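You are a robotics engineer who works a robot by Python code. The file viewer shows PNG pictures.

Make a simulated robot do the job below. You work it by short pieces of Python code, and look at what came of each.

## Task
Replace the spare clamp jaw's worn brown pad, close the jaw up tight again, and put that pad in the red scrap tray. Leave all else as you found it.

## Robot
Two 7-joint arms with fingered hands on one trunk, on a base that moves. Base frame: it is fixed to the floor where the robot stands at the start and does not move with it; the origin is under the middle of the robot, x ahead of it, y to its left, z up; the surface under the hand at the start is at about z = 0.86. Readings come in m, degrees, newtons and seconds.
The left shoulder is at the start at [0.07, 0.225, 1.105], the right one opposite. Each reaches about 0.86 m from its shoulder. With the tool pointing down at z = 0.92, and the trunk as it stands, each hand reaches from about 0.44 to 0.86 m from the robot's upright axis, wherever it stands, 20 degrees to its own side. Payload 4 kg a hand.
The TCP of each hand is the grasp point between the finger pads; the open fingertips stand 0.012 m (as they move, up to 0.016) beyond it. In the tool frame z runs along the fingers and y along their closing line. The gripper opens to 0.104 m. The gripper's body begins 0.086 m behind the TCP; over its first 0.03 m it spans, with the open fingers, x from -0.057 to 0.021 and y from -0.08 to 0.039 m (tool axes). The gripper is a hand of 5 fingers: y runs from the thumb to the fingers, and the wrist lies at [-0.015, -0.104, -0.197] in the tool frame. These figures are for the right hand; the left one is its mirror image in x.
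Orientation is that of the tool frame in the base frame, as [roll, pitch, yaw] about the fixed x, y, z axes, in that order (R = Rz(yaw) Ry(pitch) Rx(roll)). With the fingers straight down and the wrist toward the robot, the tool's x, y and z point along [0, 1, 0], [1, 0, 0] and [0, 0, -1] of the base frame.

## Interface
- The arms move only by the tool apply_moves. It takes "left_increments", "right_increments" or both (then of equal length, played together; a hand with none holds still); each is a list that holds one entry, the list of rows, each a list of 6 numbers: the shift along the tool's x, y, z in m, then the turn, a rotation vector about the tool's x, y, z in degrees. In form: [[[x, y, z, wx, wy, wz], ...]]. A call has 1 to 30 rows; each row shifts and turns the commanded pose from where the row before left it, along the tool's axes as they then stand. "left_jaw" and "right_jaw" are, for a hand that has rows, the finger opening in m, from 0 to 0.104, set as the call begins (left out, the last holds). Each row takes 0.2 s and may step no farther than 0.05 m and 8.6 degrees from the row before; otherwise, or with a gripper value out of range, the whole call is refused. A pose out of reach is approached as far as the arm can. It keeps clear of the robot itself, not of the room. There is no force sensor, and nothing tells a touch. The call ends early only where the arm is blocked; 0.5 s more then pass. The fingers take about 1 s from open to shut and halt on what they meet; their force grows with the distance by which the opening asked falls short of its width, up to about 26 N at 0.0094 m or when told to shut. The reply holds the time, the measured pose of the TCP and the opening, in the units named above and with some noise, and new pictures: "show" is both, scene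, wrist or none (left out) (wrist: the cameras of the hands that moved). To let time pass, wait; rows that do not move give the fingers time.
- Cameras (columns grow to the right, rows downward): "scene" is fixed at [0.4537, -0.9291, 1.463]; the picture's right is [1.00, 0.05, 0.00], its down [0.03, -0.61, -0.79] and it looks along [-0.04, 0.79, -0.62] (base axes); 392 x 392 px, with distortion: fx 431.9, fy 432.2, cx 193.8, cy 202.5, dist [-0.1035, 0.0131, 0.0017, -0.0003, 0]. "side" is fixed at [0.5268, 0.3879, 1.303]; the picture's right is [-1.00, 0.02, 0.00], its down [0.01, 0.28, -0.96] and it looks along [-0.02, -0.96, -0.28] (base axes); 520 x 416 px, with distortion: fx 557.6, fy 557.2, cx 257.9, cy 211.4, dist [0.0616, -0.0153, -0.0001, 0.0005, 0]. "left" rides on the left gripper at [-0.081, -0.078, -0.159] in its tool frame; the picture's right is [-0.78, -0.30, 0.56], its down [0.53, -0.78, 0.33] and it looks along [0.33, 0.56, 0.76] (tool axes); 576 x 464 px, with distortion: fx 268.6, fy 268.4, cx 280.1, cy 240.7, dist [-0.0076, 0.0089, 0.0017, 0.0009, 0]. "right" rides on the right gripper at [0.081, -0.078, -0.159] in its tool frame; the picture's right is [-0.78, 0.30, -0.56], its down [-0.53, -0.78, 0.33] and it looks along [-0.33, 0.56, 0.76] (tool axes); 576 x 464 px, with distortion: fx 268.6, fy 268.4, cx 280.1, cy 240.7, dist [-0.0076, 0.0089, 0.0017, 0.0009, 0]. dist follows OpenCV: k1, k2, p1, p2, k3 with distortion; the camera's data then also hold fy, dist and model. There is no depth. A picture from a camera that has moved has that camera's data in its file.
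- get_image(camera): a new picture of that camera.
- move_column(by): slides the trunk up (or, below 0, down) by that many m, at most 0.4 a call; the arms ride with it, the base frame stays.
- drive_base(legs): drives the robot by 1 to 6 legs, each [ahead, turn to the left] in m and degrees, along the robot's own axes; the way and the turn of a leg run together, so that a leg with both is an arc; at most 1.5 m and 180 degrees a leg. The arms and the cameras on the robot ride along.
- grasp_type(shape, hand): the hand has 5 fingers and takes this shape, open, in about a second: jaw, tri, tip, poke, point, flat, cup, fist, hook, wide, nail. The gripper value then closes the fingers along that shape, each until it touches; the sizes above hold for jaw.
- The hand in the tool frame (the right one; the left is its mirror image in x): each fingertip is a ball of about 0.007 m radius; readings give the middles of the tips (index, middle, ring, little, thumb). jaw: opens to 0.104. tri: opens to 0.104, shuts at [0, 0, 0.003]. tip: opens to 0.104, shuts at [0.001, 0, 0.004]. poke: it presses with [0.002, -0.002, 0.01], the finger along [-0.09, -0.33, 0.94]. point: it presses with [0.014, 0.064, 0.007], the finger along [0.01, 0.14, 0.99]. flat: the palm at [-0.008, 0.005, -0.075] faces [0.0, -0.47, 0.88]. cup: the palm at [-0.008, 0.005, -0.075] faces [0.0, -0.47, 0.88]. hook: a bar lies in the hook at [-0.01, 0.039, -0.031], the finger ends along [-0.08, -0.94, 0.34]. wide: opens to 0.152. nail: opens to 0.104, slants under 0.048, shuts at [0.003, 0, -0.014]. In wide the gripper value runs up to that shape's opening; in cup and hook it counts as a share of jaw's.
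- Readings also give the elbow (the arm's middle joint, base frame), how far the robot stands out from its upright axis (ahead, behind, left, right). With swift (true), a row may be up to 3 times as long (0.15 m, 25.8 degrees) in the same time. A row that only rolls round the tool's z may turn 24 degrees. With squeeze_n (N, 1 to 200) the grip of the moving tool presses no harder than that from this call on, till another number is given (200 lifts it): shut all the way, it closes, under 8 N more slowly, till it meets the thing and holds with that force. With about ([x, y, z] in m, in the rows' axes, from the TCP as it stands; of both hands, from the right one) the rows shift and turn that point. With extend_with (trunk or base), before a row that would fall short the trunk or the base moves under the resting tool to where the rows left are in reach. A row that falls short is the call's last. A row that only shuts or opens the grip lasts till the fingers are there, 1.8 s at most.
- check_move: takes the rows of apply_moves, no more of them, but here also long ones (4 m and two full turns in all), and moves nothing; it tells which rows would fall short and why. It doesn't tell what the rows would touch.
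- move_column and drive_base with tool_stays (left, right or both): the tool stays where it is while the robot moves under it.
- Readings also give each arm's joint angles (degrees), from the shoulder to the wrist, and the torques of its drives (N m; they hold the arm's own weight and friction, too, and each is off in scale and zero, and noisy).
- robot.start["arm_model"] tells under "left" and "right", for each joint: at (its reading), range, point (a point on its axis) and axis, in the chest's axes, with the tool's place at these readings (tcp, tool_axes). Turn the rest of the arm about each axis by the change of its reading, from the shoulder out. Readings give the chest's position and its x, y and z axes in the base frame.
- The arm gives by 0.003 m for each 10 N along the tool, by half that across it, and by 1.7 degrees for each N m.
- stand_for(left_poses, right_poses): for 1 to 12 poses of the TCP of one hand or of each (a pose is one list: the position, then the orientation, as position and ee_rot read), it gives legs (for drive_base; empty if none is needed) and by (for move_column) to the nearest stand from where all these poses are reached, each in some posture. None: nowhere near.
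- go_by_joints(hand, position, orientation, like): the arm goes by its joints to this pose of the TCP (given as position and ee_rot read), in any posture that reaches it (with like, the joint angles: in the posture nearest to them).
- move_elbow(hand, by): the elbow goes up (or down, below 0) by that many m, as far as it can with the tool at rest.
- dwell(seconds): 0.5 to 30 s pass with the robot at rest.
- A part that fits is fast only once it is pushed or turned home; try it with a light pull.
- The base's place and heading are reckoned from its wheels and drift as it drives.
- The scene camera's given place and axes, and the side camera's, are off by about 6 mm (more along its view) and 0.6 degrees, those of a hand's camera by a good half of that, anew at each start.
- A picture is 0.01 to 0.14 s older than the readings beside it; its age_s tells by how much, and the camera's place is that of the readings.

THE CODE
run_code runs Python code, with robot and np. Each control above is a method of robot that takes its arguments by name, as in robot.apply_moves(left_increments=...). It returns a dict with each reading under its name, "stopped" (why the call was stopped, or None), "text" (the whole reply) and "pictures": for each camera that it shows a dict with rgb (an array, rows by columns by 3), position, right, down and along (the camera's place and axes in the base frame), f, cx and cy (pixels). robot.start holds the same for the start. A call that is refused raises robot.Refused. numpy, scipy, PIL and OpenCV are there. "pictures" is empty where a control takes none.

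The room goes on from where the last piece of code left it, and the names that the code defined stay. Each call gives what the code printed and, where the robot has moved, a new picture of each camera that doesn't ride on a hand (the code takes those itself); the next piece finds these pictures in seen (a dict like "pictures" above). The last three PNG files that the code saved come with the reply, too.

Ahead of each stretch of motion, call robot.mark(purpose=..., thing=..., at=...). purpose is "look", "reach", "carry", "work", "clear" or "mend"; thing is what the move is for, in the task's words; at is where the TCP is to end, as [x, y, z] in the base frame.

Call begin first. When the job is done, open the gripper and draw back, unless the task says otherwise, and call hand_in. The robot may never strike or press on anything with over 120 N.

Request:
begin()

```text
The code runs in /workdir/runs/start0.
time_s: 0.0
left_position: [0.5661, -0.0795, 1.1419]
left_ee_rot: [180.0, 0.0, 90.0]
left_gripper_width: 0.1037
left_shape: jaw
left_fingertips: [[-0.0063, 0.0583, 0.0033], [0.0115, 0.0584, 0.0046], [0.0283, 0.0598, -0.0005], [0.0429, 0.0571, -0.0194], [-0.0002, -0.0586, 0.0022]]
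left_joint angles: [93.8, -8.1, -47.6, 72.2, 38.7, -115.2, 54.8]
left_joint torques: [16.93, 0.52, 3.17, 0.61, -0.62, 0.53, -0.03]
left_elbow: [0.3934, 0.1623, 1.14]
right_position: [0.4242, -0.4414, 1.1071]
right_ee_rot: [180.0, 0.0, 90.0]
right_gripper_width: 0.1036
right_shape: jaw
right_fingertips: [[0.0057, 0.0576, 0.0027], [-0.0106, 0.0587, 0.0034], [-0.0285, 0.0584, 0.0], [-0.0432, 0.0565, -0.0194], [-0.0009, -0.059, 0.0018]]
right_joint angles: [22.4, 93.0, 14.1, 111.7, 92.5, -88.4, 22.4]
right_joint torques: [6.6, 12.86, 6.4, -0.42, -0.17, 0.64, -0.23]
right_elbow: [0.0802, -0.5534, 1.1305]
trunk travel left (down, up): [-0.6, 0.34]
robot x, y, heading: [0.0022, -0.0003, -0.0]
stands out: [0.643, 0.27, 0.308, 0.619]
chest position: [0.0004, -0.0004, 1.1052]
chest axes: [[1.0, 0.0, -0.0002], [0.0, 1.0, 0.0002], [0.0002, -0.0002, 1.0]]
at 0 s; pictures: scene, side
```

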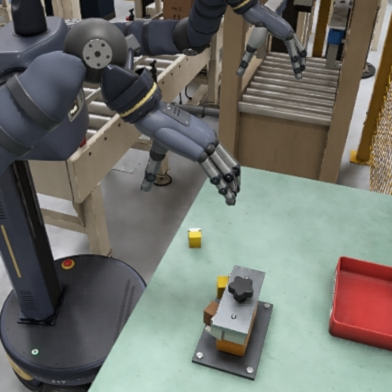

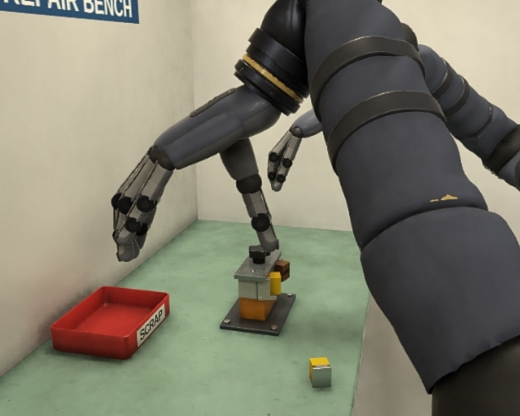

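```python
from PIL import Image
import cv2
print(robot.start.keys())
P={}
for c in ['scene','side','left','right']:
    r=robot.get_image(camera=c)
    p=r['pictures'][c]; P[c]=p
    print(c,{k:v for k,v in p.items() if k!='rgb'})
def crop(p,box,s,name):
    im=Image.fromarray(p['rgb']).crop(box)
    im=im.resize((im.width*s,im.height*s),Image.BICUBIC); im.save(name)
crop(P['scene'],(160,210,300,392),6,'a.png')
crop(P['side'],(200,230,350,400),6,'b.png')
Image.fromarray(np.hstack([P['left']['rgb'],P['right']['rgb']])).save('c.png')
print(robot.start['arm_model'])
```

```text
dict_keys(['stopped', 'text', 'time_s', 'left_position', 'left_ee_rot', 'left_gripper_width', 'left_shape', 'left_fingertips', 'left_joint angles', 'left_joint torques', 'left_elbow', 'right_position', 'right_ee_rot', 'right_gripper_width', 'right_shape', 'right_fingertips', 'right_joint angles', 'right_joint torques', 'right_elbow', 'trunk travel left (down, up)', 'robot x, y, heading', 'stands out', 'chest position', 'chest axes', 'pictures', 'arm_model'])
scene {'position': array([ 0.4537, -0.9291,  1.463 ]), 'right': array([0.9987, 0.051 , 0.    ]), 'down': array([ 0.0314, -0.6149, -0.7879]), 'along': array([-0.0401,  0.7869, -0.6157]), 'f': 431.9, 'cx': 193.8, 'cy': 202.5, 'fy': 432.2, 'dist': array([-0.1035,  0.0131,  0.0017, -0.0003,  0.    ]), 'model': 'radial', 'age_s': 0.018}
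side {'position': array([0.5268, 0.3879, 1.303 ]), 'right': array([-0.9998,  0.0205,  0.    ]), 'down': array([ 0.0058,  0.2827, -0.9592]), 'along': array([-0.0196, -0.959 , -0.2828]), 'f': 557.6, 'cx': 257.9, 'cy': 211.4, 'fy': 557.2, 'dist': array([ 0.0616, -0.0153, -0.0001,  0.0005,  0.    ]), 'model': 'radial', 'age_s': 0.026}
left {'position': array([ 0.4886, -0.1605,  1.3012]), 'right': array([-0.2955, -0.7762, -0.5571]), 'down': array([-0.7772,  0.5344, -0.3323]), 'along': array([ 0.5556,  0.3348, -0.7611]), 'f': 268.6, 'cx': 280.1, 'cy': 240.7, 'fy': 268.4, 'dist': array([-0.0076,  0.0089,  0.0017,  0.0009,  0.    ]), 'model': 'radial', 'age_s': 0.025}
right {'position': array([ 0.3439, -0.3574,  1.2645]), 'right': array([ 0.2948, -0.7755,  0.5583]), 'down': array([-0.7764, -0.535 , -0.3331]), 'along': array([ 0.5569, -0.3352, -0.7598]), 'f': 268.6, 'cx': 280.1, 'cy': 240.7, 'fy': 268.4, 'dist': array([-0.0076,  0.0089,  0.0017,  0.0009,  0.    ]), 'model': 'radial', 'age_s': 0.035}
{'left': {'at': [93.75, -8.14, -47.64, 72.2, 38.68, -115.17, 54.81], 'range': [[-66.0, 170.0], [-23.0, 147.0], [-147.0, 147.0], [2.0, 144.0], [-164.0, 164.0], [-115.0, 115.0], [-172.0, 172.0]], 'point': [[0.0698, 0.1553, 0.0], [0.0698, 0.2253, 0.0], [0.1676, 0.2113, 0.0065], [0.3928, 0.1639, 0.0348], [0.4285, 0.0923, 0.0968], [0.4623, -0.0635, 0.2346], [0.4954, -0.0636, 0.1907]], 'axis': [[0.0, -1.0, 0.0002], [-0.0656, 0.0002, 0.9978], [-0.9878, 0.1415, -0.065], [-0.0467, -0.6672, -0.7434], [-0.1605, 0.7395, -0.6537], [-0.6526, -0.5764, -0.4918], [-0.6019, 0.0002, 0.7986]], 'slides': [False, False, False, False, False, False, False], 'tcp': [0.5668, -0.0786, 0.0374], 'tool_axes': [[0.0, 1.0, -0.0002], [1.0, 0.0, 0.0001], [0.0001, -0.0002, -1.0]]}, 'right': {'at': [22.41, 92.98, 14.08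, 111.66, 92.49, -88.45, 22.37], 'range': [[-66.0, 170.0], [-23.0, 147.0], [-147.0, 147.0], [2.0, 144.0], [-164.0, 164.0], [-115.0, 115.0], [-172.0, 172.0]], 'point': [[0.0698, -0.1547, 0.0001], [0.0698, -0.2247, 0.0001], [0.0679, -0.3236, 0.0049], [0.0794, -0.554, 0.028], [0.1598, -0.5347, 0.0863], [0.3188, -0.4545, 0.199], [0.3519, -0.4545, 0.1551]], 'axis': [[0.0, -1.0, 0.0002], [-0.9244, -0.0001, -0.3814], [-0.0198, -0.9986, 0.0483], [-0.5944, 0.0506, 0.8026], [0.7545, 0.3805, 0.5347], [0.3039, -0.9247, 0.2293], [0.6019, -0.0002, -0.7985]], 'slides': [False, False, False, False, False, False, False], 'tcp': [0.4233, -0.4396, 0.0018], 'tool_axes': [[0.0, 1.0, -0.0002], [1.0, 0.0, 0.0002], [0.0002, -0.0002, -1.0]]}}
at 0 s; pictures: a.png, b.png, c.png
```

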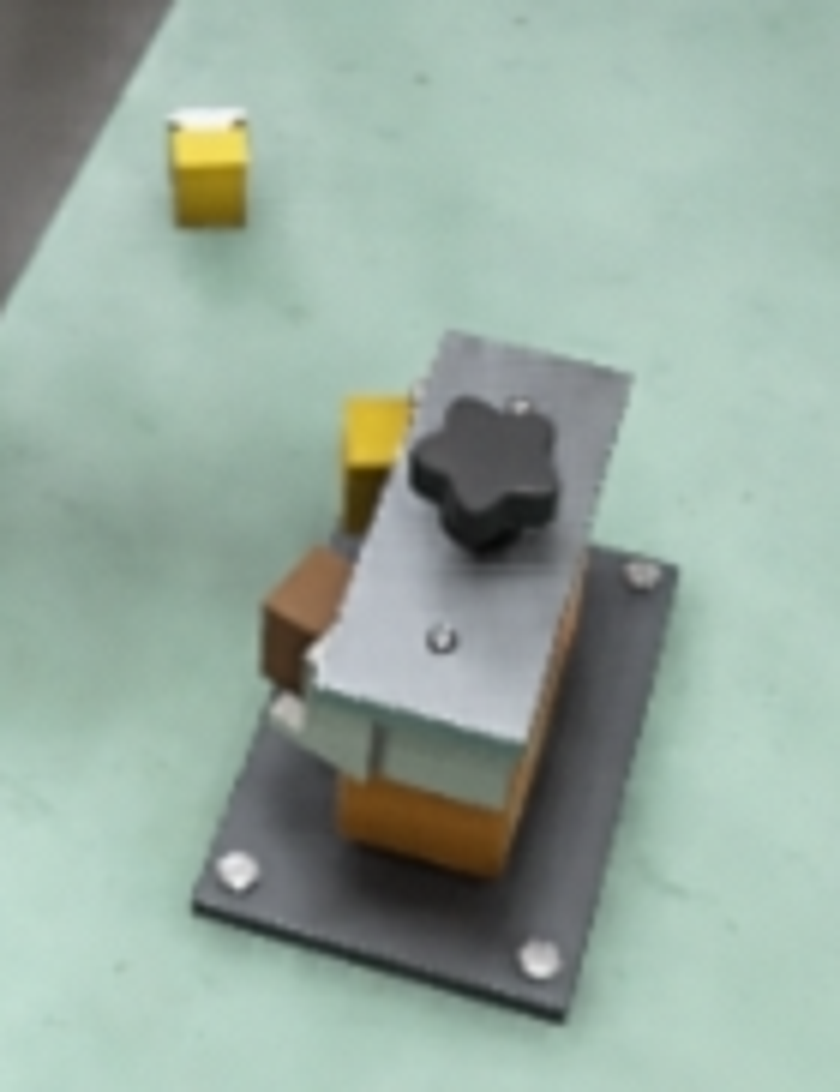

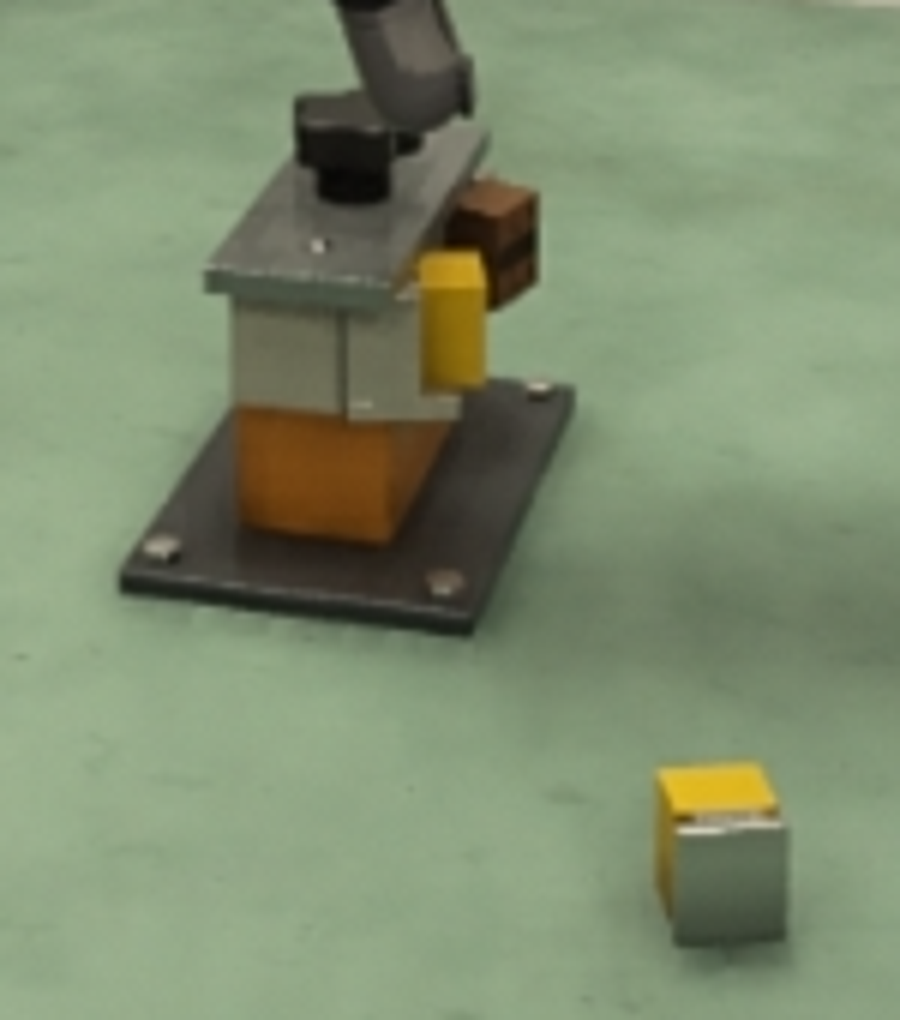

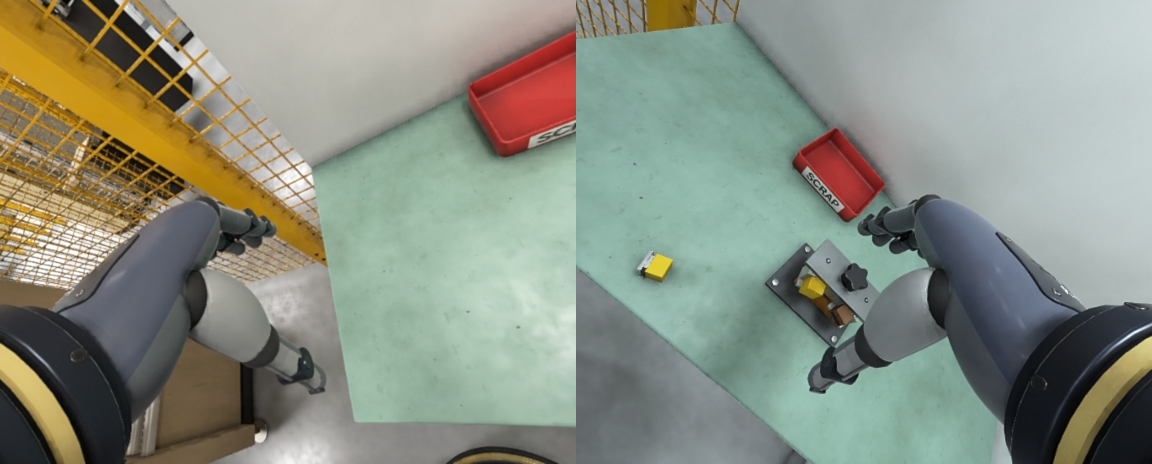

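```python
def avg(c,n=8):
    acc=[];ps=[]
    for i in range(n):
        p=robot.get_image(camera=c)['pictures'][c]; acc.append(p['rgb'].astype(float)); ps.append(p)
    q=dict(ps[-1]); q['rgb']=np.mean(acc,0).round().astype(np.uint8)
    for k in ['position','right','down','along']: q[k]=np.mean([x[k] for x in ps],0)
    return q
def crop(p,box,s,name,gam=1.0,grid=10):
    from PIL import ImageDraw
    a=(255*(p['rgb']/255.)**gam).astype(np.uint8)
    im=Image.fromarray(a).crop(box)
    im=im.resize((im.width*s,im.height*s),Image.LANCZOS)
    d=ImageDraw.Draw(im)
    if grid:
        for x in range(-(-box[0]//grid)*grid,box[2],grid):
            X=(x-box[0]+.5)*s; d.line([X,0,X,8],fill='red'); d.text((X+2,8),str(x),fill='red')
        for y in range(-(-box[1]//grid)*grid,box[3],grid):
            Y=(y-box[1]+.5)*s; d.line([0,Y,8,Y],fill='red'); d.text((10,Y-5),str(y),fill='red')
    if name: im.save(name)
    return im
P0={c:avg(c) for c in ['scene','side','right']}
crop(P0['right'],(180,230,310,360),8,'a.png',0.8)
crop(P0['right'],(50,240,110,295),14,'b.png',0.8)
crop(P0['side'],(215,235,305,340),10,'c.png',0.7)
```

```text
at 0 s; pictures: a.png, b.png, c.png
```

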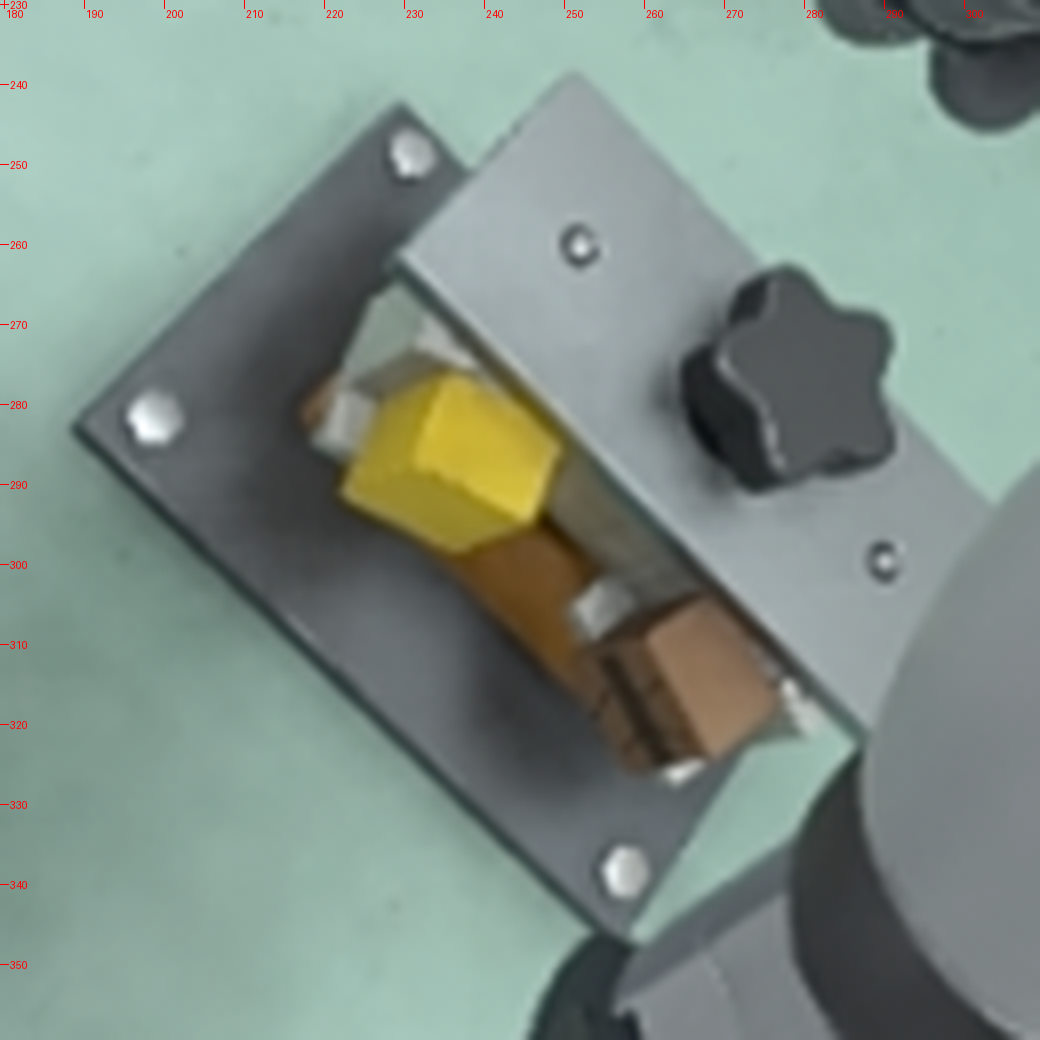

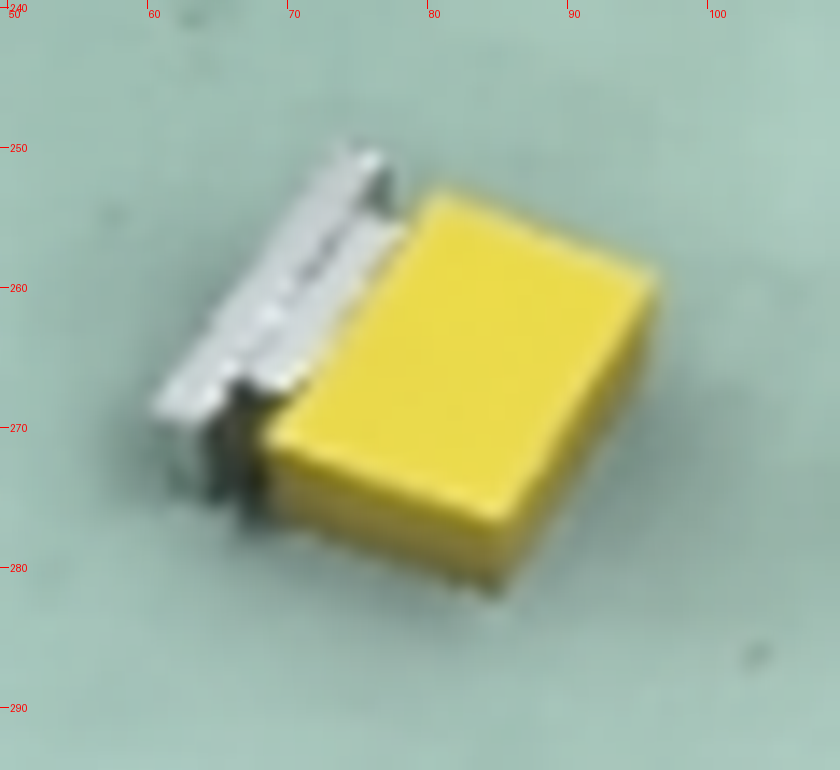

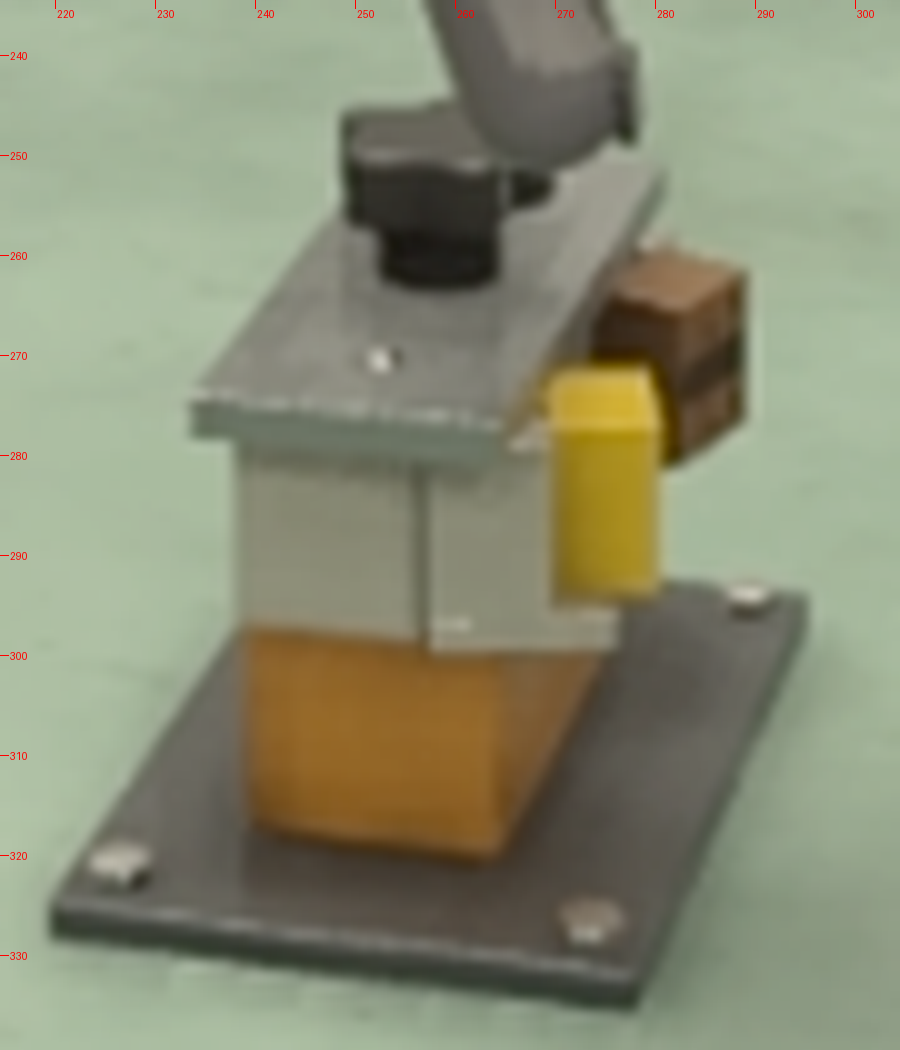

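```python
crop(P0['scene'],(185,255,280,385),9,'a.png',0.9)
crop(P0['scene'],(175,215,215,260),16,'b.png',0.9,5)
crop(P0['side'],(295,345,345,400),16,'c.png',0.8,5)
```

```text
at 0 s; pictures: a.png, b.png, c.png
```

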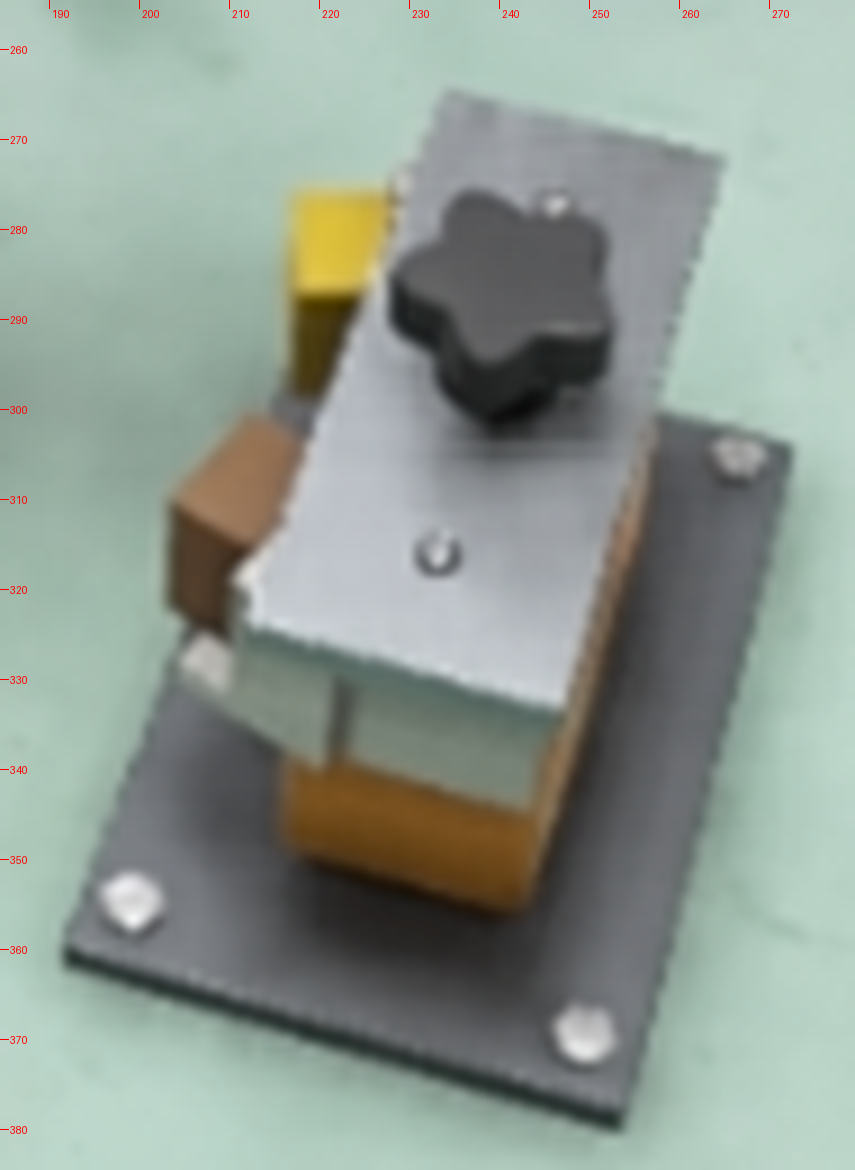

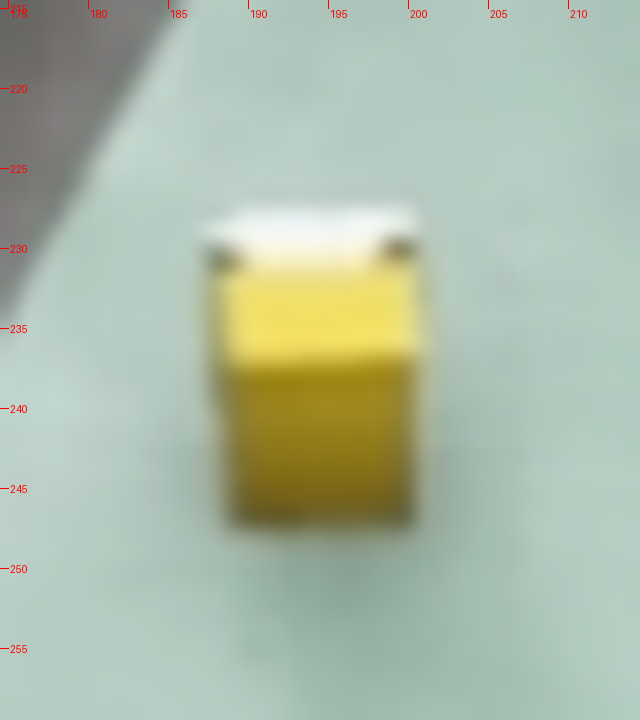

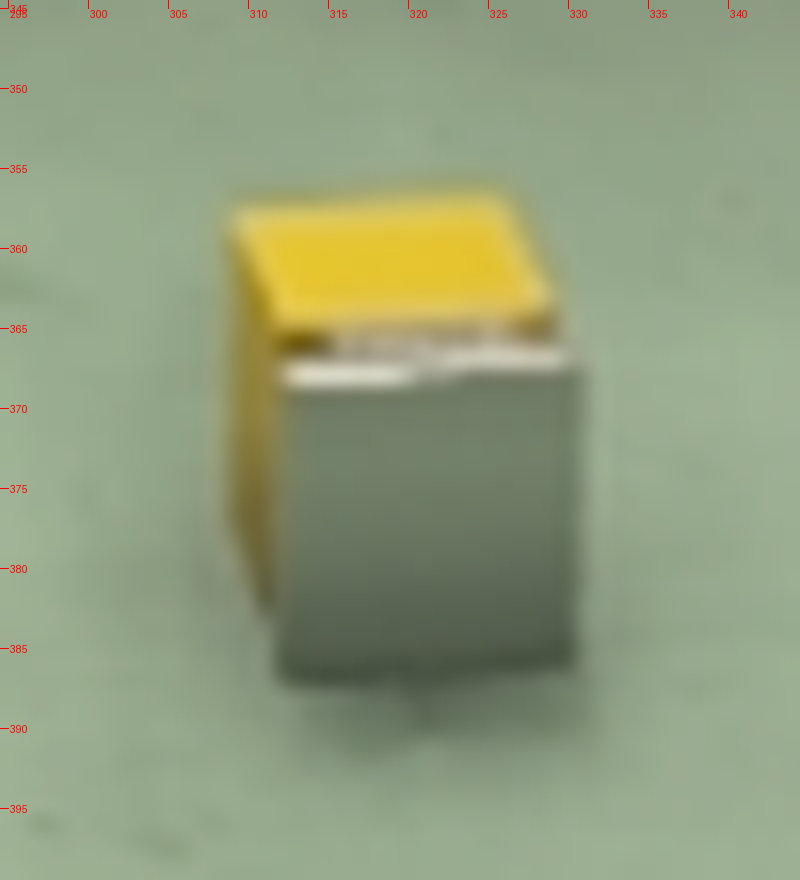

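```python
from scipy.spatial.transform import Rotation as Ro
from scipy.optimize import least_squares
np.set_printoptions(precision=4,suppress=True,linewidth=150)
def camR(p):
    R=np.array([p['right'],p['down'],p['along']]).T
    u,_,vt=np.linalg.svd(R); return u@vt
def Kd(p): return np.array([[p['f'],0,p['cx']],[0,p['fy'],p['cy']],[0,0,1.]]),np.array(p['dist'],float)
def proj(p,X):
    X=np.atleast_2d(X).astype(float); K,d=Kd(p)
    Y=(X-p['position'])@camR(p)
    x=Y[:,0]/Y[:,2]; y=Y[:,1]/Y[:,2]; r2=x*x+y*y
    k=1+d[0]*r2+d[1]*r2*r2
    xd=x*k+2*d[2]*x*y+d[3]*(r2+2*x*x); yd=y*k+d[2]*(r2+2*y*y)+2*d[3]*x*y
    return np.c_[K[0,0]*xd+K[0,2],K[1,1]*yd+K[1,2]]
def ray(p,uv):
    K,d=Kd(p); n=cv2.undistortPoints(np.array([[uv]],float),K,d)[0,0]
    v=camR(p)@np.array([n[0],n[1],1]); return v/np.linalg.norm(v)
def onz(p,uv,z):
    v=ray(p,uv); return p['position']+v*(z-p['position'][2])/v[2]
def tri(obs):
    A=np.zeros((3,3));b=np.zeros(3)
    for p,uv in obs:
        v=ray(p,uv); M=np.eye(3)-np.outer(v,v); A+=M; b+=M@p['position']
    return np.linalg.solve(A,b)
def cp(box,s): return lambda X,Y:(box[0]+X/s-.5,box[1]+Y/s-.5)
sc=cp((185,255),9); sd=cp((215,235),10); rt=cp((180,230),8)
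sc2=cp((175,215),16); sd2=cp((295,345),16); rt2=cp((50,240),14)
OB={
'A':{'scene':sc(445,88),'side':sd(505,430),'right':rt(398,260)},
'B':{'scene':sc(726,157),'side':sd(190,398),'right':rt(574,70)},
'D':{'scene':sc(245,625),'side':sd(665,165),'right':rt(865,738)},
'dw1':{'scene':sc(556,205),'side':sd(380,358),'right':rt(580,245)},
'dw2':{'scene':sc(438,552),'right':rt(885,560)},
'b++':{'scene':sc(738,454),'side':sd(120,856),'right':rt(412,153)},
'b-+':{'side':sd(590,914),'right':rt(157,415)},
'b--':{'scene':sc(132,898),'side':sd(748,593),'right':rt(626,870)},
'c++':{'scene':sc(795,445),'side':sd(50,905),'right':rt(400,101)},
'c-+':{'side':sd(638,982),'right':rt(72,427)},
'c--':{'scene':sc(63,948),'side':sd(808,595)},
'knob':{'scene':sc(503,275),'right':rt(810,370)},
'y1':{'scene':sc(293,190),'side':sd(660,428),'right':rt(413,462)},
'y2':{'scene':sc(293,293),'side':sd(648,368),'right':rt(530,520)},
'br1':{'scene':sc(255,413),'side':sd(678,308),'right':rt(645,635)},
'br2':{'scene':sc(170,497),'side':sd(748,272),'right':rt(710,757)},
's--':{'scene':sc2(225,368),'side':sd2(505,193),'right':rt2(505,522)},
's+-':{'scene':sc2(420,355),'side':sd2(228,208),'right':rt2(660,275)},
's++':{'scene':sc2(415,262),'side':sd2(275,328),'right':rt2(435,188)},
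's-+':{'scene':sc2(220,270),'side':sd2(555,305),'right':rt2(262,440)},
}
def adj(p,d):
    q=dict(p); R=Ro.from_rotvec(d[3:]).as_matrix()@camR(p)
    q['position']=p['position']+d[:3]; q['right'],q['down'],q['along']=R.T; return q
names=list(OB); cams=['scene','side','right']
X0=np.array([tri([(P0[c],uv) for c,uv in OB[n].items()]) for n in names])
def res(v):
    D=v[:18].reshape(3,6); X=v[18:].reshape(-1,3); C={c:adj(P0[c],D[i]) for i,c in enumerate(cams)}
    r=[]
    for n,x in zip(names,X):
        for c,uv in OB[n].items(): r+=list((proj(C[c],x)[0]-uv)/0.5)
    for i,s in enumerate([1,1,.55]): r+=list(D[i,:3]/(.004*s))+list(D[i,3:]/(np.radians(.4)*s))
    return np.array(r)
s=least_squares(res,np.r_[np.zeros(18),X0.ravel()],loss='soft_l1')
D=s.x[:18].reshape(3,6); print(D); C0={c:adj(P0[c],D[i]) for i,c in enumerate(cams)}
XX=dict(zip(names,s.x[18:].reshape(-1,3)))
for n,x0 in zip(names,X0): print(n,XX[n],x0,[np.round(proj(C0[c],XX[n])[0]-uv,1) for c,uv in OB[n].items()])
```

```text
[[ 0.0026 -0.0011 -0.0011 -0.0018 -0.0068  0.0015]
 [ 0.0006 -0.001  -0.0011 -0.0012  0.0001 -0.0009]
 [-0.0009  0.0007  0.0007  0.0008  0.0008 -0.0006]]
A [ 0.4985 -0.4379  0.9499] [ 0.4968 -0.4367  0.9514] [array([-0.6,  0.3]), array([-0.1, -0.1]), array([-0. , -0.4])]
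B [ 0.5488 -0.4518  0.9498] [ 0.5468 -0.4505  0.9511] [array([-0.3,  0.2]), array([0.1, 0. ]), array([ 0.1, -0.4])]
D [ 0.4661 -0.5529  0.9468] [ 0.4644 -0.5515  0.9506] [array([ 0.2, -0.6]), array([-0.2,  2.5]), array([0.4, 1.2])]
dw1 [ 0.518  -0.4656  0.9509] [ 0.5162 -0.4643  0.9524] [array([-0.1,  0.1]), array([-0. , -0.1]), array([-0. , -0.1])]
dw2 [ 0.4961 -0.542   0.952 ] [ 0.4927 -0.5406  0.9559] [array([-0.1,  0. ]), array([ 0. , -0.1])]
b++ [ 0.5612 -0.4519  0.8681] [ 0.5591 -0.4506  0.8695] [array([ 0.2, -0.1]), array([0.2, 0.1]), array([0. , 0.1])]
b-+ [ 0.4846 -0.4304  0.8682] [ 0.4853 -0.4311  0.8673] [array([-0., -0.]), array([-0.,  0.])]
b-- [ 0.4493 -0.5546  0.8681] [ 0.4476 -0.5531  0.8695] [array([0.2, 0.2]), array([ 0.1, -0.5]), array([-0.5,  0. ])]
c++ [ 0.5729 -0.4453  0.863 ] [ 0.5709 -0.4441  0.8644] [array([0., 0.]), array([-0.1, -0.1]), array([-0.1,  0.1])]
c-+ [ 0.4772 -0.4186  0.8622] [ 0.4779 -0.4194  0.8613] [array([0.1, 0.1]), array([ 0.1, -0.1])]
c-- [ 0.4376 -0.5618  0.8633] [ 0.4347 -0.5591  0.8639] [array([0.1, 0. ]), array([ 0.1, -0. ])]
knob [ 0.5066 -0.5034  0.9757] [ 0.503  -0.5023  0.9797] [array([ 0.4, -0.2]), array([-0.1,  0.4])]
y1 [ 0.4723 -0.4569  0.9421] [ 0.4705 -0.4556  0.9437] [array([-0.1,  0.3]), array([ 0.1, -0.2]), array([-0.1, -0.2])]
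y2 [ 0.473  -0.4801  0.9424] [ 0.4712 -0.4788  0.944 ] [array([ 0.2, -0.2]), array([-0. ,  0.2]), array([0.1, 0.3])]
br1 [ 0.4662 -0.5073  0.9422] [ 0.4645 -0.5058  0.9438] [array([-0.3, -0. ]), array([0. , 0.1]), array([ 0.2, -0.2])]
br2 [ 0.4528 -0.526   0.9422] [ 0.4511 -0.5243  0.9437] [array([-0.1,  0.2]), array([-0. , -0.3]), array([-0.2, -0.1])]
s-- [ 0.4174 -0.3075  0.8853] [ 0.4157 -0.307   0.8869] [array([ 0.1, -0.1]), array([-0.3, -0. ]), array([-0.1,  0.3])]
s+- [ 0.4412 -0.3045  0.8857] [ 0.4396 -0.304   0.8874] [array([ 0.1, -0. ]), array([0.2, 0. ]), array([ 0.1, -0.1])]
s++ [ 0.4394 -0.2866  0.8849] [ 0.4378 -0.2862  0.8866] [array([-0.1, -0. ]), array([0., 0.]), array([ 0.1, -0.1])]
s-+ [ 0.4153 -0.2895  0.8852] [ 0.4137 -0.2891  0.8868] [array([-0.1, -0.1]), array([-0.1,  0. ]), array([0. , 0.1])]
at 0 s; pictures: none, as the robot has not moved
```

```python
AM=robot.start['arm_model']
def fk(h,q,full=False):
    m=AM[h]; R=np.eye(3); t=np.zeros(3); pts=[];axs=[]
    for i in range(7):
        p=R@np.array(m['point'][i])+t; a=R@np.array(m['axis'][i]); a/=np.linalg.norm(a)
        pts.append(p);axs.append(a)
        Ri=Ro.from_rotvec(a*np.radians(q[i]-m['at'][i])).as_matrix()
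        R=Ri@R; t=Ri@(t-p)+p
    P=R@np.array(m['tcp'])+t; T=R@np.array(m['tool_axes']).T
    return (P,T,np.array(pts),np.array(axs)) if full else (P,T)
def Rz(a): return Ro.from_euler('z',a,degrees=True).as_matrix()
def down(a,tx=0,ty=0):
    # tool y at azimuth a, z down; then tilt about tool x, y
    R=Rz(a)@np.array([[0,1,0],[1,0,0],[0,0,-1.]])
    return R@Ro.from_euler('y',ty,degrees=True).as_matrix()@Ro.from_euler('x',tx,degrees=True).as_matrix()
def ik(h,P,T,q0,base=(0,0,0),cz=1.105,it=60,margin=4):
    B=Rz(base[2]); P=B.T@(np.array(P)-[base[0],base[1],cz]); T=B.T@T
    rg=np.array(AM[h]['range']); lo=rg[:,0]+margin; hi=rg[:,1]-margin
    q=np.clip(np.array(q0,float),lo,hi)
    for k in range(it):
        p,t,pts,axs=fk(h,q,True)
        e=np.r_[P-p,0.3*Ro.from_matrix(T@t.T).as_rotvec()]
        if np.linalg.norm(e)<3e-4: return q,True,pts[3]
        J=np.vstack([np.cross(axs,p-pts).T,0.3*axs.T])
        w=np.ones(7)
        for _ in range(3):
            Jw=J*w; dq=w*(Jw.T@np.linalg.solve(Jw@Jw.T+1e-4*np.eye(6),e))
            bad=((q<=lo+1e-6)&(dq<0))|((q>=hi-1e-6)&(dq>0))
            if not bad.any(): break
            w[bad]=0
        dq=np.degrees(dq); dq*=min(1,15/max(1e-9,abs(dq).max()))
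        q=np.clip(q+dq,lo,hi)
    return q,False,pts[3]
for uv in [(90,390),(140,300),(185,215),(240,167),(390,193)]: print('edge',onz(C0['scene'],uv,.855))
for uv in [(340,257),(329,320),(391,335),(391,267)]: print('tray',onz(C0['scene'],uv,.895))
for uv in [(51,325),(125,338),(168,293),(103,287)]: print('tray side',onz(C0['side'],uv,.895))
for uv in [(217,162),(260,128),(310,184),(268,215)]: print('tray r',onz(C0['right'],uv,.895))
for uv in [(160,24),(215,110)]: print('wall',onz(C0['right'],uv,.855))
for uv in [(313,168),(355,421),(570,425)]: print('left',onz(P['left'],uv,.855))
qs={h:np.array(robot.start[h+'_joint angles']) for h in ['left','right']}
def span(h,Pt,base,cz=1.105,a0=None):
    out=[]
    sg=1 if h=='right' else -1
    qm=qs['right']*1.0 if h=='right' else qs['left']*1.0
    a0=base[2]+sg*20
    q,ok,_=ik(h,Pt,down(a0),qm,base,cz,200)
    if not ok: return None
    for d in (-1,1):
        a=a0;qq=q
        while abs(a-a0)<250:
            q2,ok,e=ik(h,Pt,down(a+d*6),qq,base,cz,30)
            if not ok: break
            a+=d*6;qq=q2
        out.append((a,qq.round()))
    return out
Kn=[0.507,-0.504,0.97]
for base in [(0,0,0),(0,0,-20),(0,0,-45),(0,0,-65),(0.05,-0.15,-38),(0.02,-0.3,-22)]:
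    for cz in [1.105,1.3]:
        for h in ['right','left']: print(base,cz,h,span(h,Kn,base,cz))
```

```text
edge [ 0.2895 -0.6174  0.855 ]
edge [ 0.3393 -0.4432  0.855 ]
edge [ 0.4029 -0.2034  0.855 ]
edge [ 0.5299 -0.0042  0.855 ]
edge [ 0.8899 -0.0914  0.855 ]
tray [ 0.7023 -0.3557  0.895 ]
tray [ 0.6548 -0.4998  0.895 ]
tray [ 0.7491 -0.5256  0.895 ]
tray [ 0.7929 -0.3771  0.895 ]
tray side [ 0.8253 -0.3924  0.895 ]
tray side [ 0.7051 -0.3487  0.895 ]
tray side [ 0.6635 -0.5023  0.895 ]
tray side [ 0.7813 -0.5309  0.895 ]
tray r [ 0.6765 -0.3544  0.895 ]
tray r [ 0.8245 -0.3855  0.895 ]
tray r [ 0.787  -0.5385  0.895 ]
tray r [ 0.6462 -0.4789  0.895 ]
wall [ 0.9268 -0.109   0.855 ]
wall [ 0.8265 -0.2922  0.855 ]
left [ 0.9294 -0.1034  0.855 ]
left [0.4701 0.0264 0.855 ]
left [ 0.4087 -0.1972  0.855 ]
(0, 0, 0) 1.105 right [(-148, array([ 123.,   45., -141.,   64.,  106., -111.,  152.])), (110, array([ 110.,   54., -122.,   39.,  140., -111., -123.]))]
(0, 0, 0) 1.105 left None
(0, 0, 0) 1.3 right [(-208, array([  80.,   20.,  111.,   22., -112., -111.,  166.])), (146, array([  78.,   40., -104.,   19.,  115., -111., -167.]))]
(0, 0, 0) 1.3 left None
(0, 0, -20) 1.105 right [(-66, array([-61., 143.,  56.,  85.,  76., -77.,  93.])), (42, array([-62., 140.,  44.,  60., 156., -60., -66.]))]
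(0, 0, -20) 1.105 left None
(0, 0, -20) 1.3 right None
(0, 0, -20) 1.3 left None
(0, 0, -45) 1.105 right None
(0, 0, -45) 1.105 left [(-113, array([ 87.,  -3., -42.,  24.,  71., -79., -47.])), (1, array([ 89., -17., -56.,  24.,  20., -96.,  77.]))]
(0, 0, -45) 1.3 right None
(0, 0, -45) 1.3 left [(-107, array([ 71.,  -3., -50.,  23.,  73., -60., -50.])), (-5, array([ 70., -17., -59.,  23.,  13., -78.,  81.]))]
(0, 0, -65) 1.105 right None
(0, 0, -65) 1.105 left [(-157, array([  87.,   19.,  -41.,   23.,   81., -105.,  -85.])), (47, array([ 102.,    2., -125.,   24.,   96., -111.,  124.]))]
(0, 0, -65) 1.3 right None
(0, 0, -65) 1.3 left [(-151, array([ 70.,  20., -47.,  22.,  88., -85., -92.])), (41, array([  69.,   -1.,  -38.,   23.,    2., -106.,  117.]))]
(0.05, -0.15, -38) 1.105 right None
(0.05, -0.15, -38) 1.105 left [(-184, array([  94.,   -3.,  -82.,   27.,  120., -111., -107.])), (62, array([ 112.,  -17., -127.,   42.,  116., -111.,  146.]))]
(0.05, -0.15, -38) 1.3 right None
(0.05, -0.15, -38) 1.3 left [(-178, array([  73.,   -5.,  -67.,   24.,   95.,  -99., -113.])), (68, array([  78.,  -18.,  -98.,   28.,   71., -111.,  151.]))]
(0.02, -0.3, -22) 1.105 right None
(0.02, -0.3, -22) 1.105 left [(-198, array([ 105.,   -6., -116.,   40.,  148., -111., -131.])), (96, array([ 117.,  -17., -133.,   50.,  136., -111.,  166.]))]
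(0.02, -0.3, -22) 1.3 right None
(0.02, -0.3, -22) 1.3 left [(-234, array([  81.,  -16., -109.,   28.,  108., -111., -168.])), (84, array([  82.,  -11., -105.,   51.,   84., -111.,  168.]))]
at 0 s; pictures: none, as the robot has not moved
```

```python
r=robot.get_image(camera='scene'); print(r.keys()); print(r['text'])
def RT(e): return Ro.from_euler('xyz',e,degrees=True).as_matrix()
def eul(R): return Ro.from_matrix(R).as_euler('xyz',degrees=True)
def inc(a,b):
    return list(a[1].T@(b[0]-a[0]))+list(np.degrees(Ro.from_matrix(a[1].T@b[1]).as_rotvec()))
cur={h:(np.array(robot.start[h+'_position']),RT(robot.start[h+'_ee_rot'])) for h in ['left','right']}
def tob(P,T,base,dz=0):
    B=Rz(base[2]); return (B.T@(np.array(P)-[base[0],base[1],dz]),B.T@T)
def chk(h,poses,start=None):
    rows=[];a=start or cur[h]
    for b in poses: rows.append(inc(a,b)); a=b
    try: return robot.check_move(**{h+'_increments':[rows]})
    except robot.Refused as e: return {'text':'REFUSED '+str(e)}
base=(0,-0.25,-25)
L=[tob([.507,-.504,1.04],down(-100),base),tob([.507,-.504,.97],down(-130),base)]+[tob([.507,-.504,.97],down(a),base) for a in range(-100,81,30)]
r=chk('left',L); print(r.keys()); print(r['text'])
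Rr=[tob([.46,-.53,1.04],down(-80),base),tob([.463,-.519,.935],down(-125.6),base),tob([.463,-.519,1.03],down(-125.6),base),tob([.72,-.45,.98],down(-40),base),tob([.72,-.45,.9],down(-40),base),tob([.72,-.45,1.0],down(-40),base),tob([.428,-.297,1.0],down(6.5),base),tob([.428,-.297,.877],down(6.5),base),tob([.428,-.297,1.0],down(6.5),base),tob([.463,-.519,1.03],down(-125.6),base),tob([.463,-.519,.935],down(-125.6),base)]
print(chk('right',Rr)['text'])
print(robot.stand_for(left_poses=[list(np.array([.507,-.504,.97]))+list(eul(down(a))) for a in (-130,-60,20)],right_poses=[[.463,-.519,.935]+list(eul(down(-125.6))),[.428,-.297,.877]+list(eul(down(6.5))),[.72,-.45,.9]+list(eul(down(-40)))]))
```

```text
dict_keys(['stopped', 'text', 'taken', 'pictures'])
taken
dict_keys(['stopped', 'text', 'every row is in reach', 'left fingertips at the last pose, as now bent (base frame)', 'pictures'])
every row is in reach
left fingertips at the last pose, as now bent (base frame): [[0.558, 0.042, 0.967], [0.542, 0.039, 0.966], [0.525, 0.035, 0.97], [0.511, 0.029, 0.989], [0.583, -0.072, 0.968]]
right hand would fall short: row 1, 2, 3, 4, 5, 6, 7, 8, 9, 10, 11 (row 1: joint 1, 2 at its end (1 is at the shoulder); short by 0.1 m and 13.0 degrees; the last pose is in reach with the trunk moved by -0.05 m; with extend_with the robot looks for a place from which the rows are in reach)
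right fingertips at the last pose, as now bent (base frame): [[0.528, -0.105, 0.931], [0.511, -0.103, 0.93], [0.494, -0.099, 0.934], [0.48, -0.095, 0.953], [0.543, 0.011, 0.932]]
{'stopped': None, 'text': 'legs: [[0.0, -68.2], [0.4039, 0.0], [0.0, 68.2]]\nby: 0.2', 'legs': [[0.0, -68.2], [0.4039, 0.0], [0.0, 68.2]], 'by': 0.2, 'pictures': {}}
at 0 s; pictures: scene, side
```

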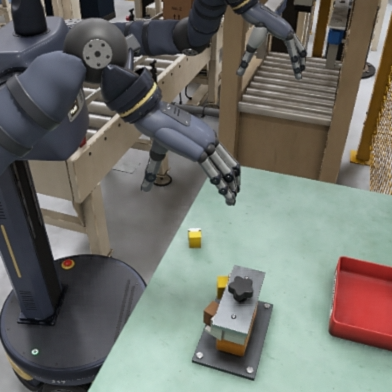

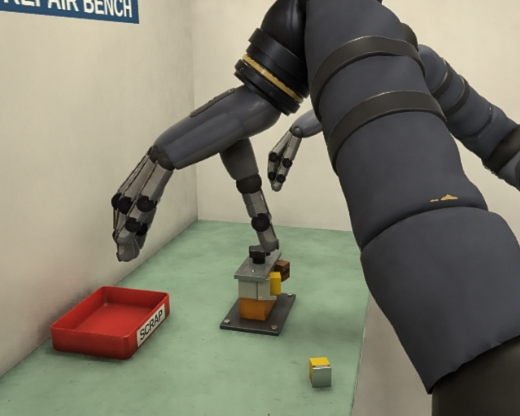

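```python
def Lp(base,dz,a0,a1): return [tob([.507,-.504,1.04],down(a0+30),base,dz),tob([.507,-.504,.97],down(a0),base,dz)]+[tob([.507,-.504,.97],down(a),base,dz) for a in np.linspace(a0,a1,7)[1:]]
def Rp(base,dz): return [tob(p,down(a),base,dz) for p,a in [([.46,-.53,1.04],-100),([.463,-.519,.935],-125.6),([.463,-.519,1.03],-125.6),([.72,-.45,.98],-40),([.72,-.45,.9],-40),([.72,-.45,1.0],-40),([.428,-.297,1.0],6.5),([.428,-.297,.877],6.5),([.428,-.297,1.0],6.5),([.463,-.519,1.03],-125.6),([.463,-.519,.935],-125.6)]]
for base in [(0,-0.25,-25),(0,-0.2,-35),(0.04,-0.15,-45),(0,-0.3,-15),(0,-0.4,-5),(0,0,-58)]:
    for dz in [0.1,0.2,0.3]:
        print(base,dz,'L:',chk('left',Lp(base,dz,base[2]-125,base[2]+91))['text'].split('\n')[0][:150])
        print('      R:',chk('right',Rp(base,dz))['text'].split('\n')[0][:170])
```

```text
(0, -0.25, -25) 0.1 L: every row is in reach
      R: right hand would fall short: row 1, 2, 3, 4, 5, 6, 7, 8, 9, 10, 11 (row 1: joint 1, 2 at its end (1 is at the shoulder); short by 0.127 m and 23.0 degrees; another postur
(0, -0.25, -25) 0.2 L: every row is in reach
      R: right hand would fall short: row 1, 2, 3, 4, 5, 6, 7, 8, 9, 10, 11 (row 1: joint 1, 2 at its end (1 is at the shoulder); short by 0.153 m and 23.0 degrees; another postur
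(0, -0.25, -25) 0.3 L: left hand would fall short: row 8 (row 8: the arm would meet the robot's body; short by 0.0 m and 10.0 degrees; the last pose is in reach with the tru
      R: right hand would fall short: row 1, 2, 3, 4, 5, 6, 7, 8, 9, 10, 11 (row 1: joint 1, 2 at its end (1 is at the shoulder); short by 0.193 m and 26.0 degrees; another postur
(0, -0.2, -35) 0.1 L: every row is in reach
      R: right hand would fall short: row 1, 2, 3, 4, 5, 6, 7, 8, 9, 10, 11 (row 1: joint 1, 2 at its end (1 is at the shoulder); short by 0.169 m and 23.0 degrees; another postur
(0, -0.2, -35) 0.2 L: every row is in reach
      R: right hand would fall short: row 1, 2, 3, 4, 5, 6, 7, 8, 9, 10, 11 (row 1: joint 1, 2 at its end (1 is at the shoulder); short by 0.191 m and 24.0 degrees; another postur
(0, -0.2, -35) 0.3 L: left hand would fall short: row 2 (row 2: the arm is stretched; short by 0.005 m and 2.0 degrees; another posture of the arm reaches the last pose; wi
      R: right hand would fall short: row 1, 2, 3, 4, 5, 6, 7, 8, 9, 10, 11 (row 1: joint 1, 2 at its end (1 is at the shoulder); short by 0.23 m and 26.0 degrees; the last pose i
(0.04, -0.15, -45) 0.1 L: every row is in reach
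      R: right hand would fall short: row 1, 2, 3, 4, 5, 6, 7, 8, 9, 10, 11 (row 1: joint 1, 2 at its end (1 is at the shoulder); short by 0.186 m and 20.0 degrees; another postur
(0.04, -0.15, -45) 0.2 L: every row is in reach
      R: right hand would fall short: row 1, 2, 3, 4, 5, 6, 7, 8, 9, 10, 11 (row 1: joint 1, 2 at its end (1 is at the shoulder); short by 0.209 m and 20.0 degrees; another postur
(0.04, -0.15, -45) 0.3 L: every row is in reach
      R: right hand would fall short: row 1, 2, 3, 4, 5, 6, 7, 8, 9, 10, 11 (row 1: joint 1, 2 at its end (1 is at the shoulder); short by 0.248 m and 22.0 degrees; the last pose 
(0, -0.3, -15) 0.1 L: every row is in reach
      R: right hand would fall short: row 1, 2, 3, 4, 5, 6, 7, 8, 9, 10, 11 (row 1: joint 1, 2 at its end (1 is at the shoulder); short by 0.092 m and 20.0 degrees; another postur
(0, -0.3, -15) 0.2 L: left hand would fall short: row 8 (row 8: the arm would meet the robot's body; short by 0.001 m and 6.0 degrees; the last pose is in reach with the tr
      R: right hand would fall short: row 1, 2, 3, 4, 5, 6, 7, 8, 9, 10, 11 (row 1: joint 1, 2 at its end (1 is at the shoulder); short by 0.12 m and 23.0 degrees; another posture
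(0, -0.3, -15) 0.3 L: left hand would fall short: row 8 (row 8: the arm would meet the robot's body; short by 0.0 m and 27.0 degrees; the last pose is in reach with the tru
      R: right hand would fall short: row 1, 2, 3, 4, 5, 6, 7, 8, 9, 10, 11 (row 1: joint 1, 2 at its end (1 is at the shoulder); short by 0.164 m and 27.0 degrees; another postur
(0, -0.4, -5) 0.1 L: every row is in reach
      R: right hand would fall short: row 1, 2, 3, 4, 5, 6, 7, 8, 9, 10, 11 (row 1: joint 1, 2, 6 at its end (1 is at the shoulder); short by 0.104 m and 25.0 degrees; another pos
(0, -0.4, -5) 0.2 L: every row is in reach
      R: right hand would fall short: row 1, 2, 3, 4, 5, 6, 7, 8, 9, 10, 11 (row 1: joint 1, 2 at its end (1 is at the shoulder); short by 0.131 m and 28.0 degrees; another postur
(0, -0.4, -5) 0.3 L: left hand would fall short: row 8 (row 8: the arm would meet the robot's body; short by 0.001 m and 13.0 degrees; the last pose is in reach with the t
      R: right hand would fall short: row 1, 2, 3, 4, 5, 6, 7, 8, 9, 10, 11 (row 1: joint 1, 2 at its end (1 is at the shoulder); short by 0.175 m and 33.0 degrees; another postur
(0, 0, -58) 0.1 L: left hand would fall short: row 1, 2, 3 (row 1: the arm is stretched; short by 0.013 m and 4.0 degrees; another posture of the arm reaches the last po
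      R: right hand would fall short: row 1, 2, 3, 4, 5, 6, 7, 8, 9, 10, 11 (row 1: joint 1, 2 at its end (1 is at the shoulder); short by 0.286 m and 19.0 degrees; no clear postu
(0, 0, -58) 0.2 L: left hand would fall short: row 1, 2, 3, 8 (row 1: the arm is stretched; short by 0.017 m and 4.0 degrees; the last pose is in reach with the trunk mo
      R: right hand would fall short: row 1, 2, 3, 4, 5, 6, 7, 8, 9, 10, 11 (row 1: joint 1, 2 at its end (1 is at the shoulder); short by 0.305 m and 19.0 degrees; no clear postu
(0, 0, -58) 0.3 L: left hand would fall short: row 1, 2, 3, 4, 8 (row 1: joint 4 at its end (1 is at the shoulder); short by 0.038 m and 7.0 degrees; the last pose is in
      R: right hand would fall short: row 1, 2, 3, 4, 5, 6, 7, 8, 9, 10, 11 (row 1: joint 1, 2 at its end (1 is at the shoulder); short by 0.339 m and 20.0 degrees; no clear postu
at 0 s; pictures: scene, side
```

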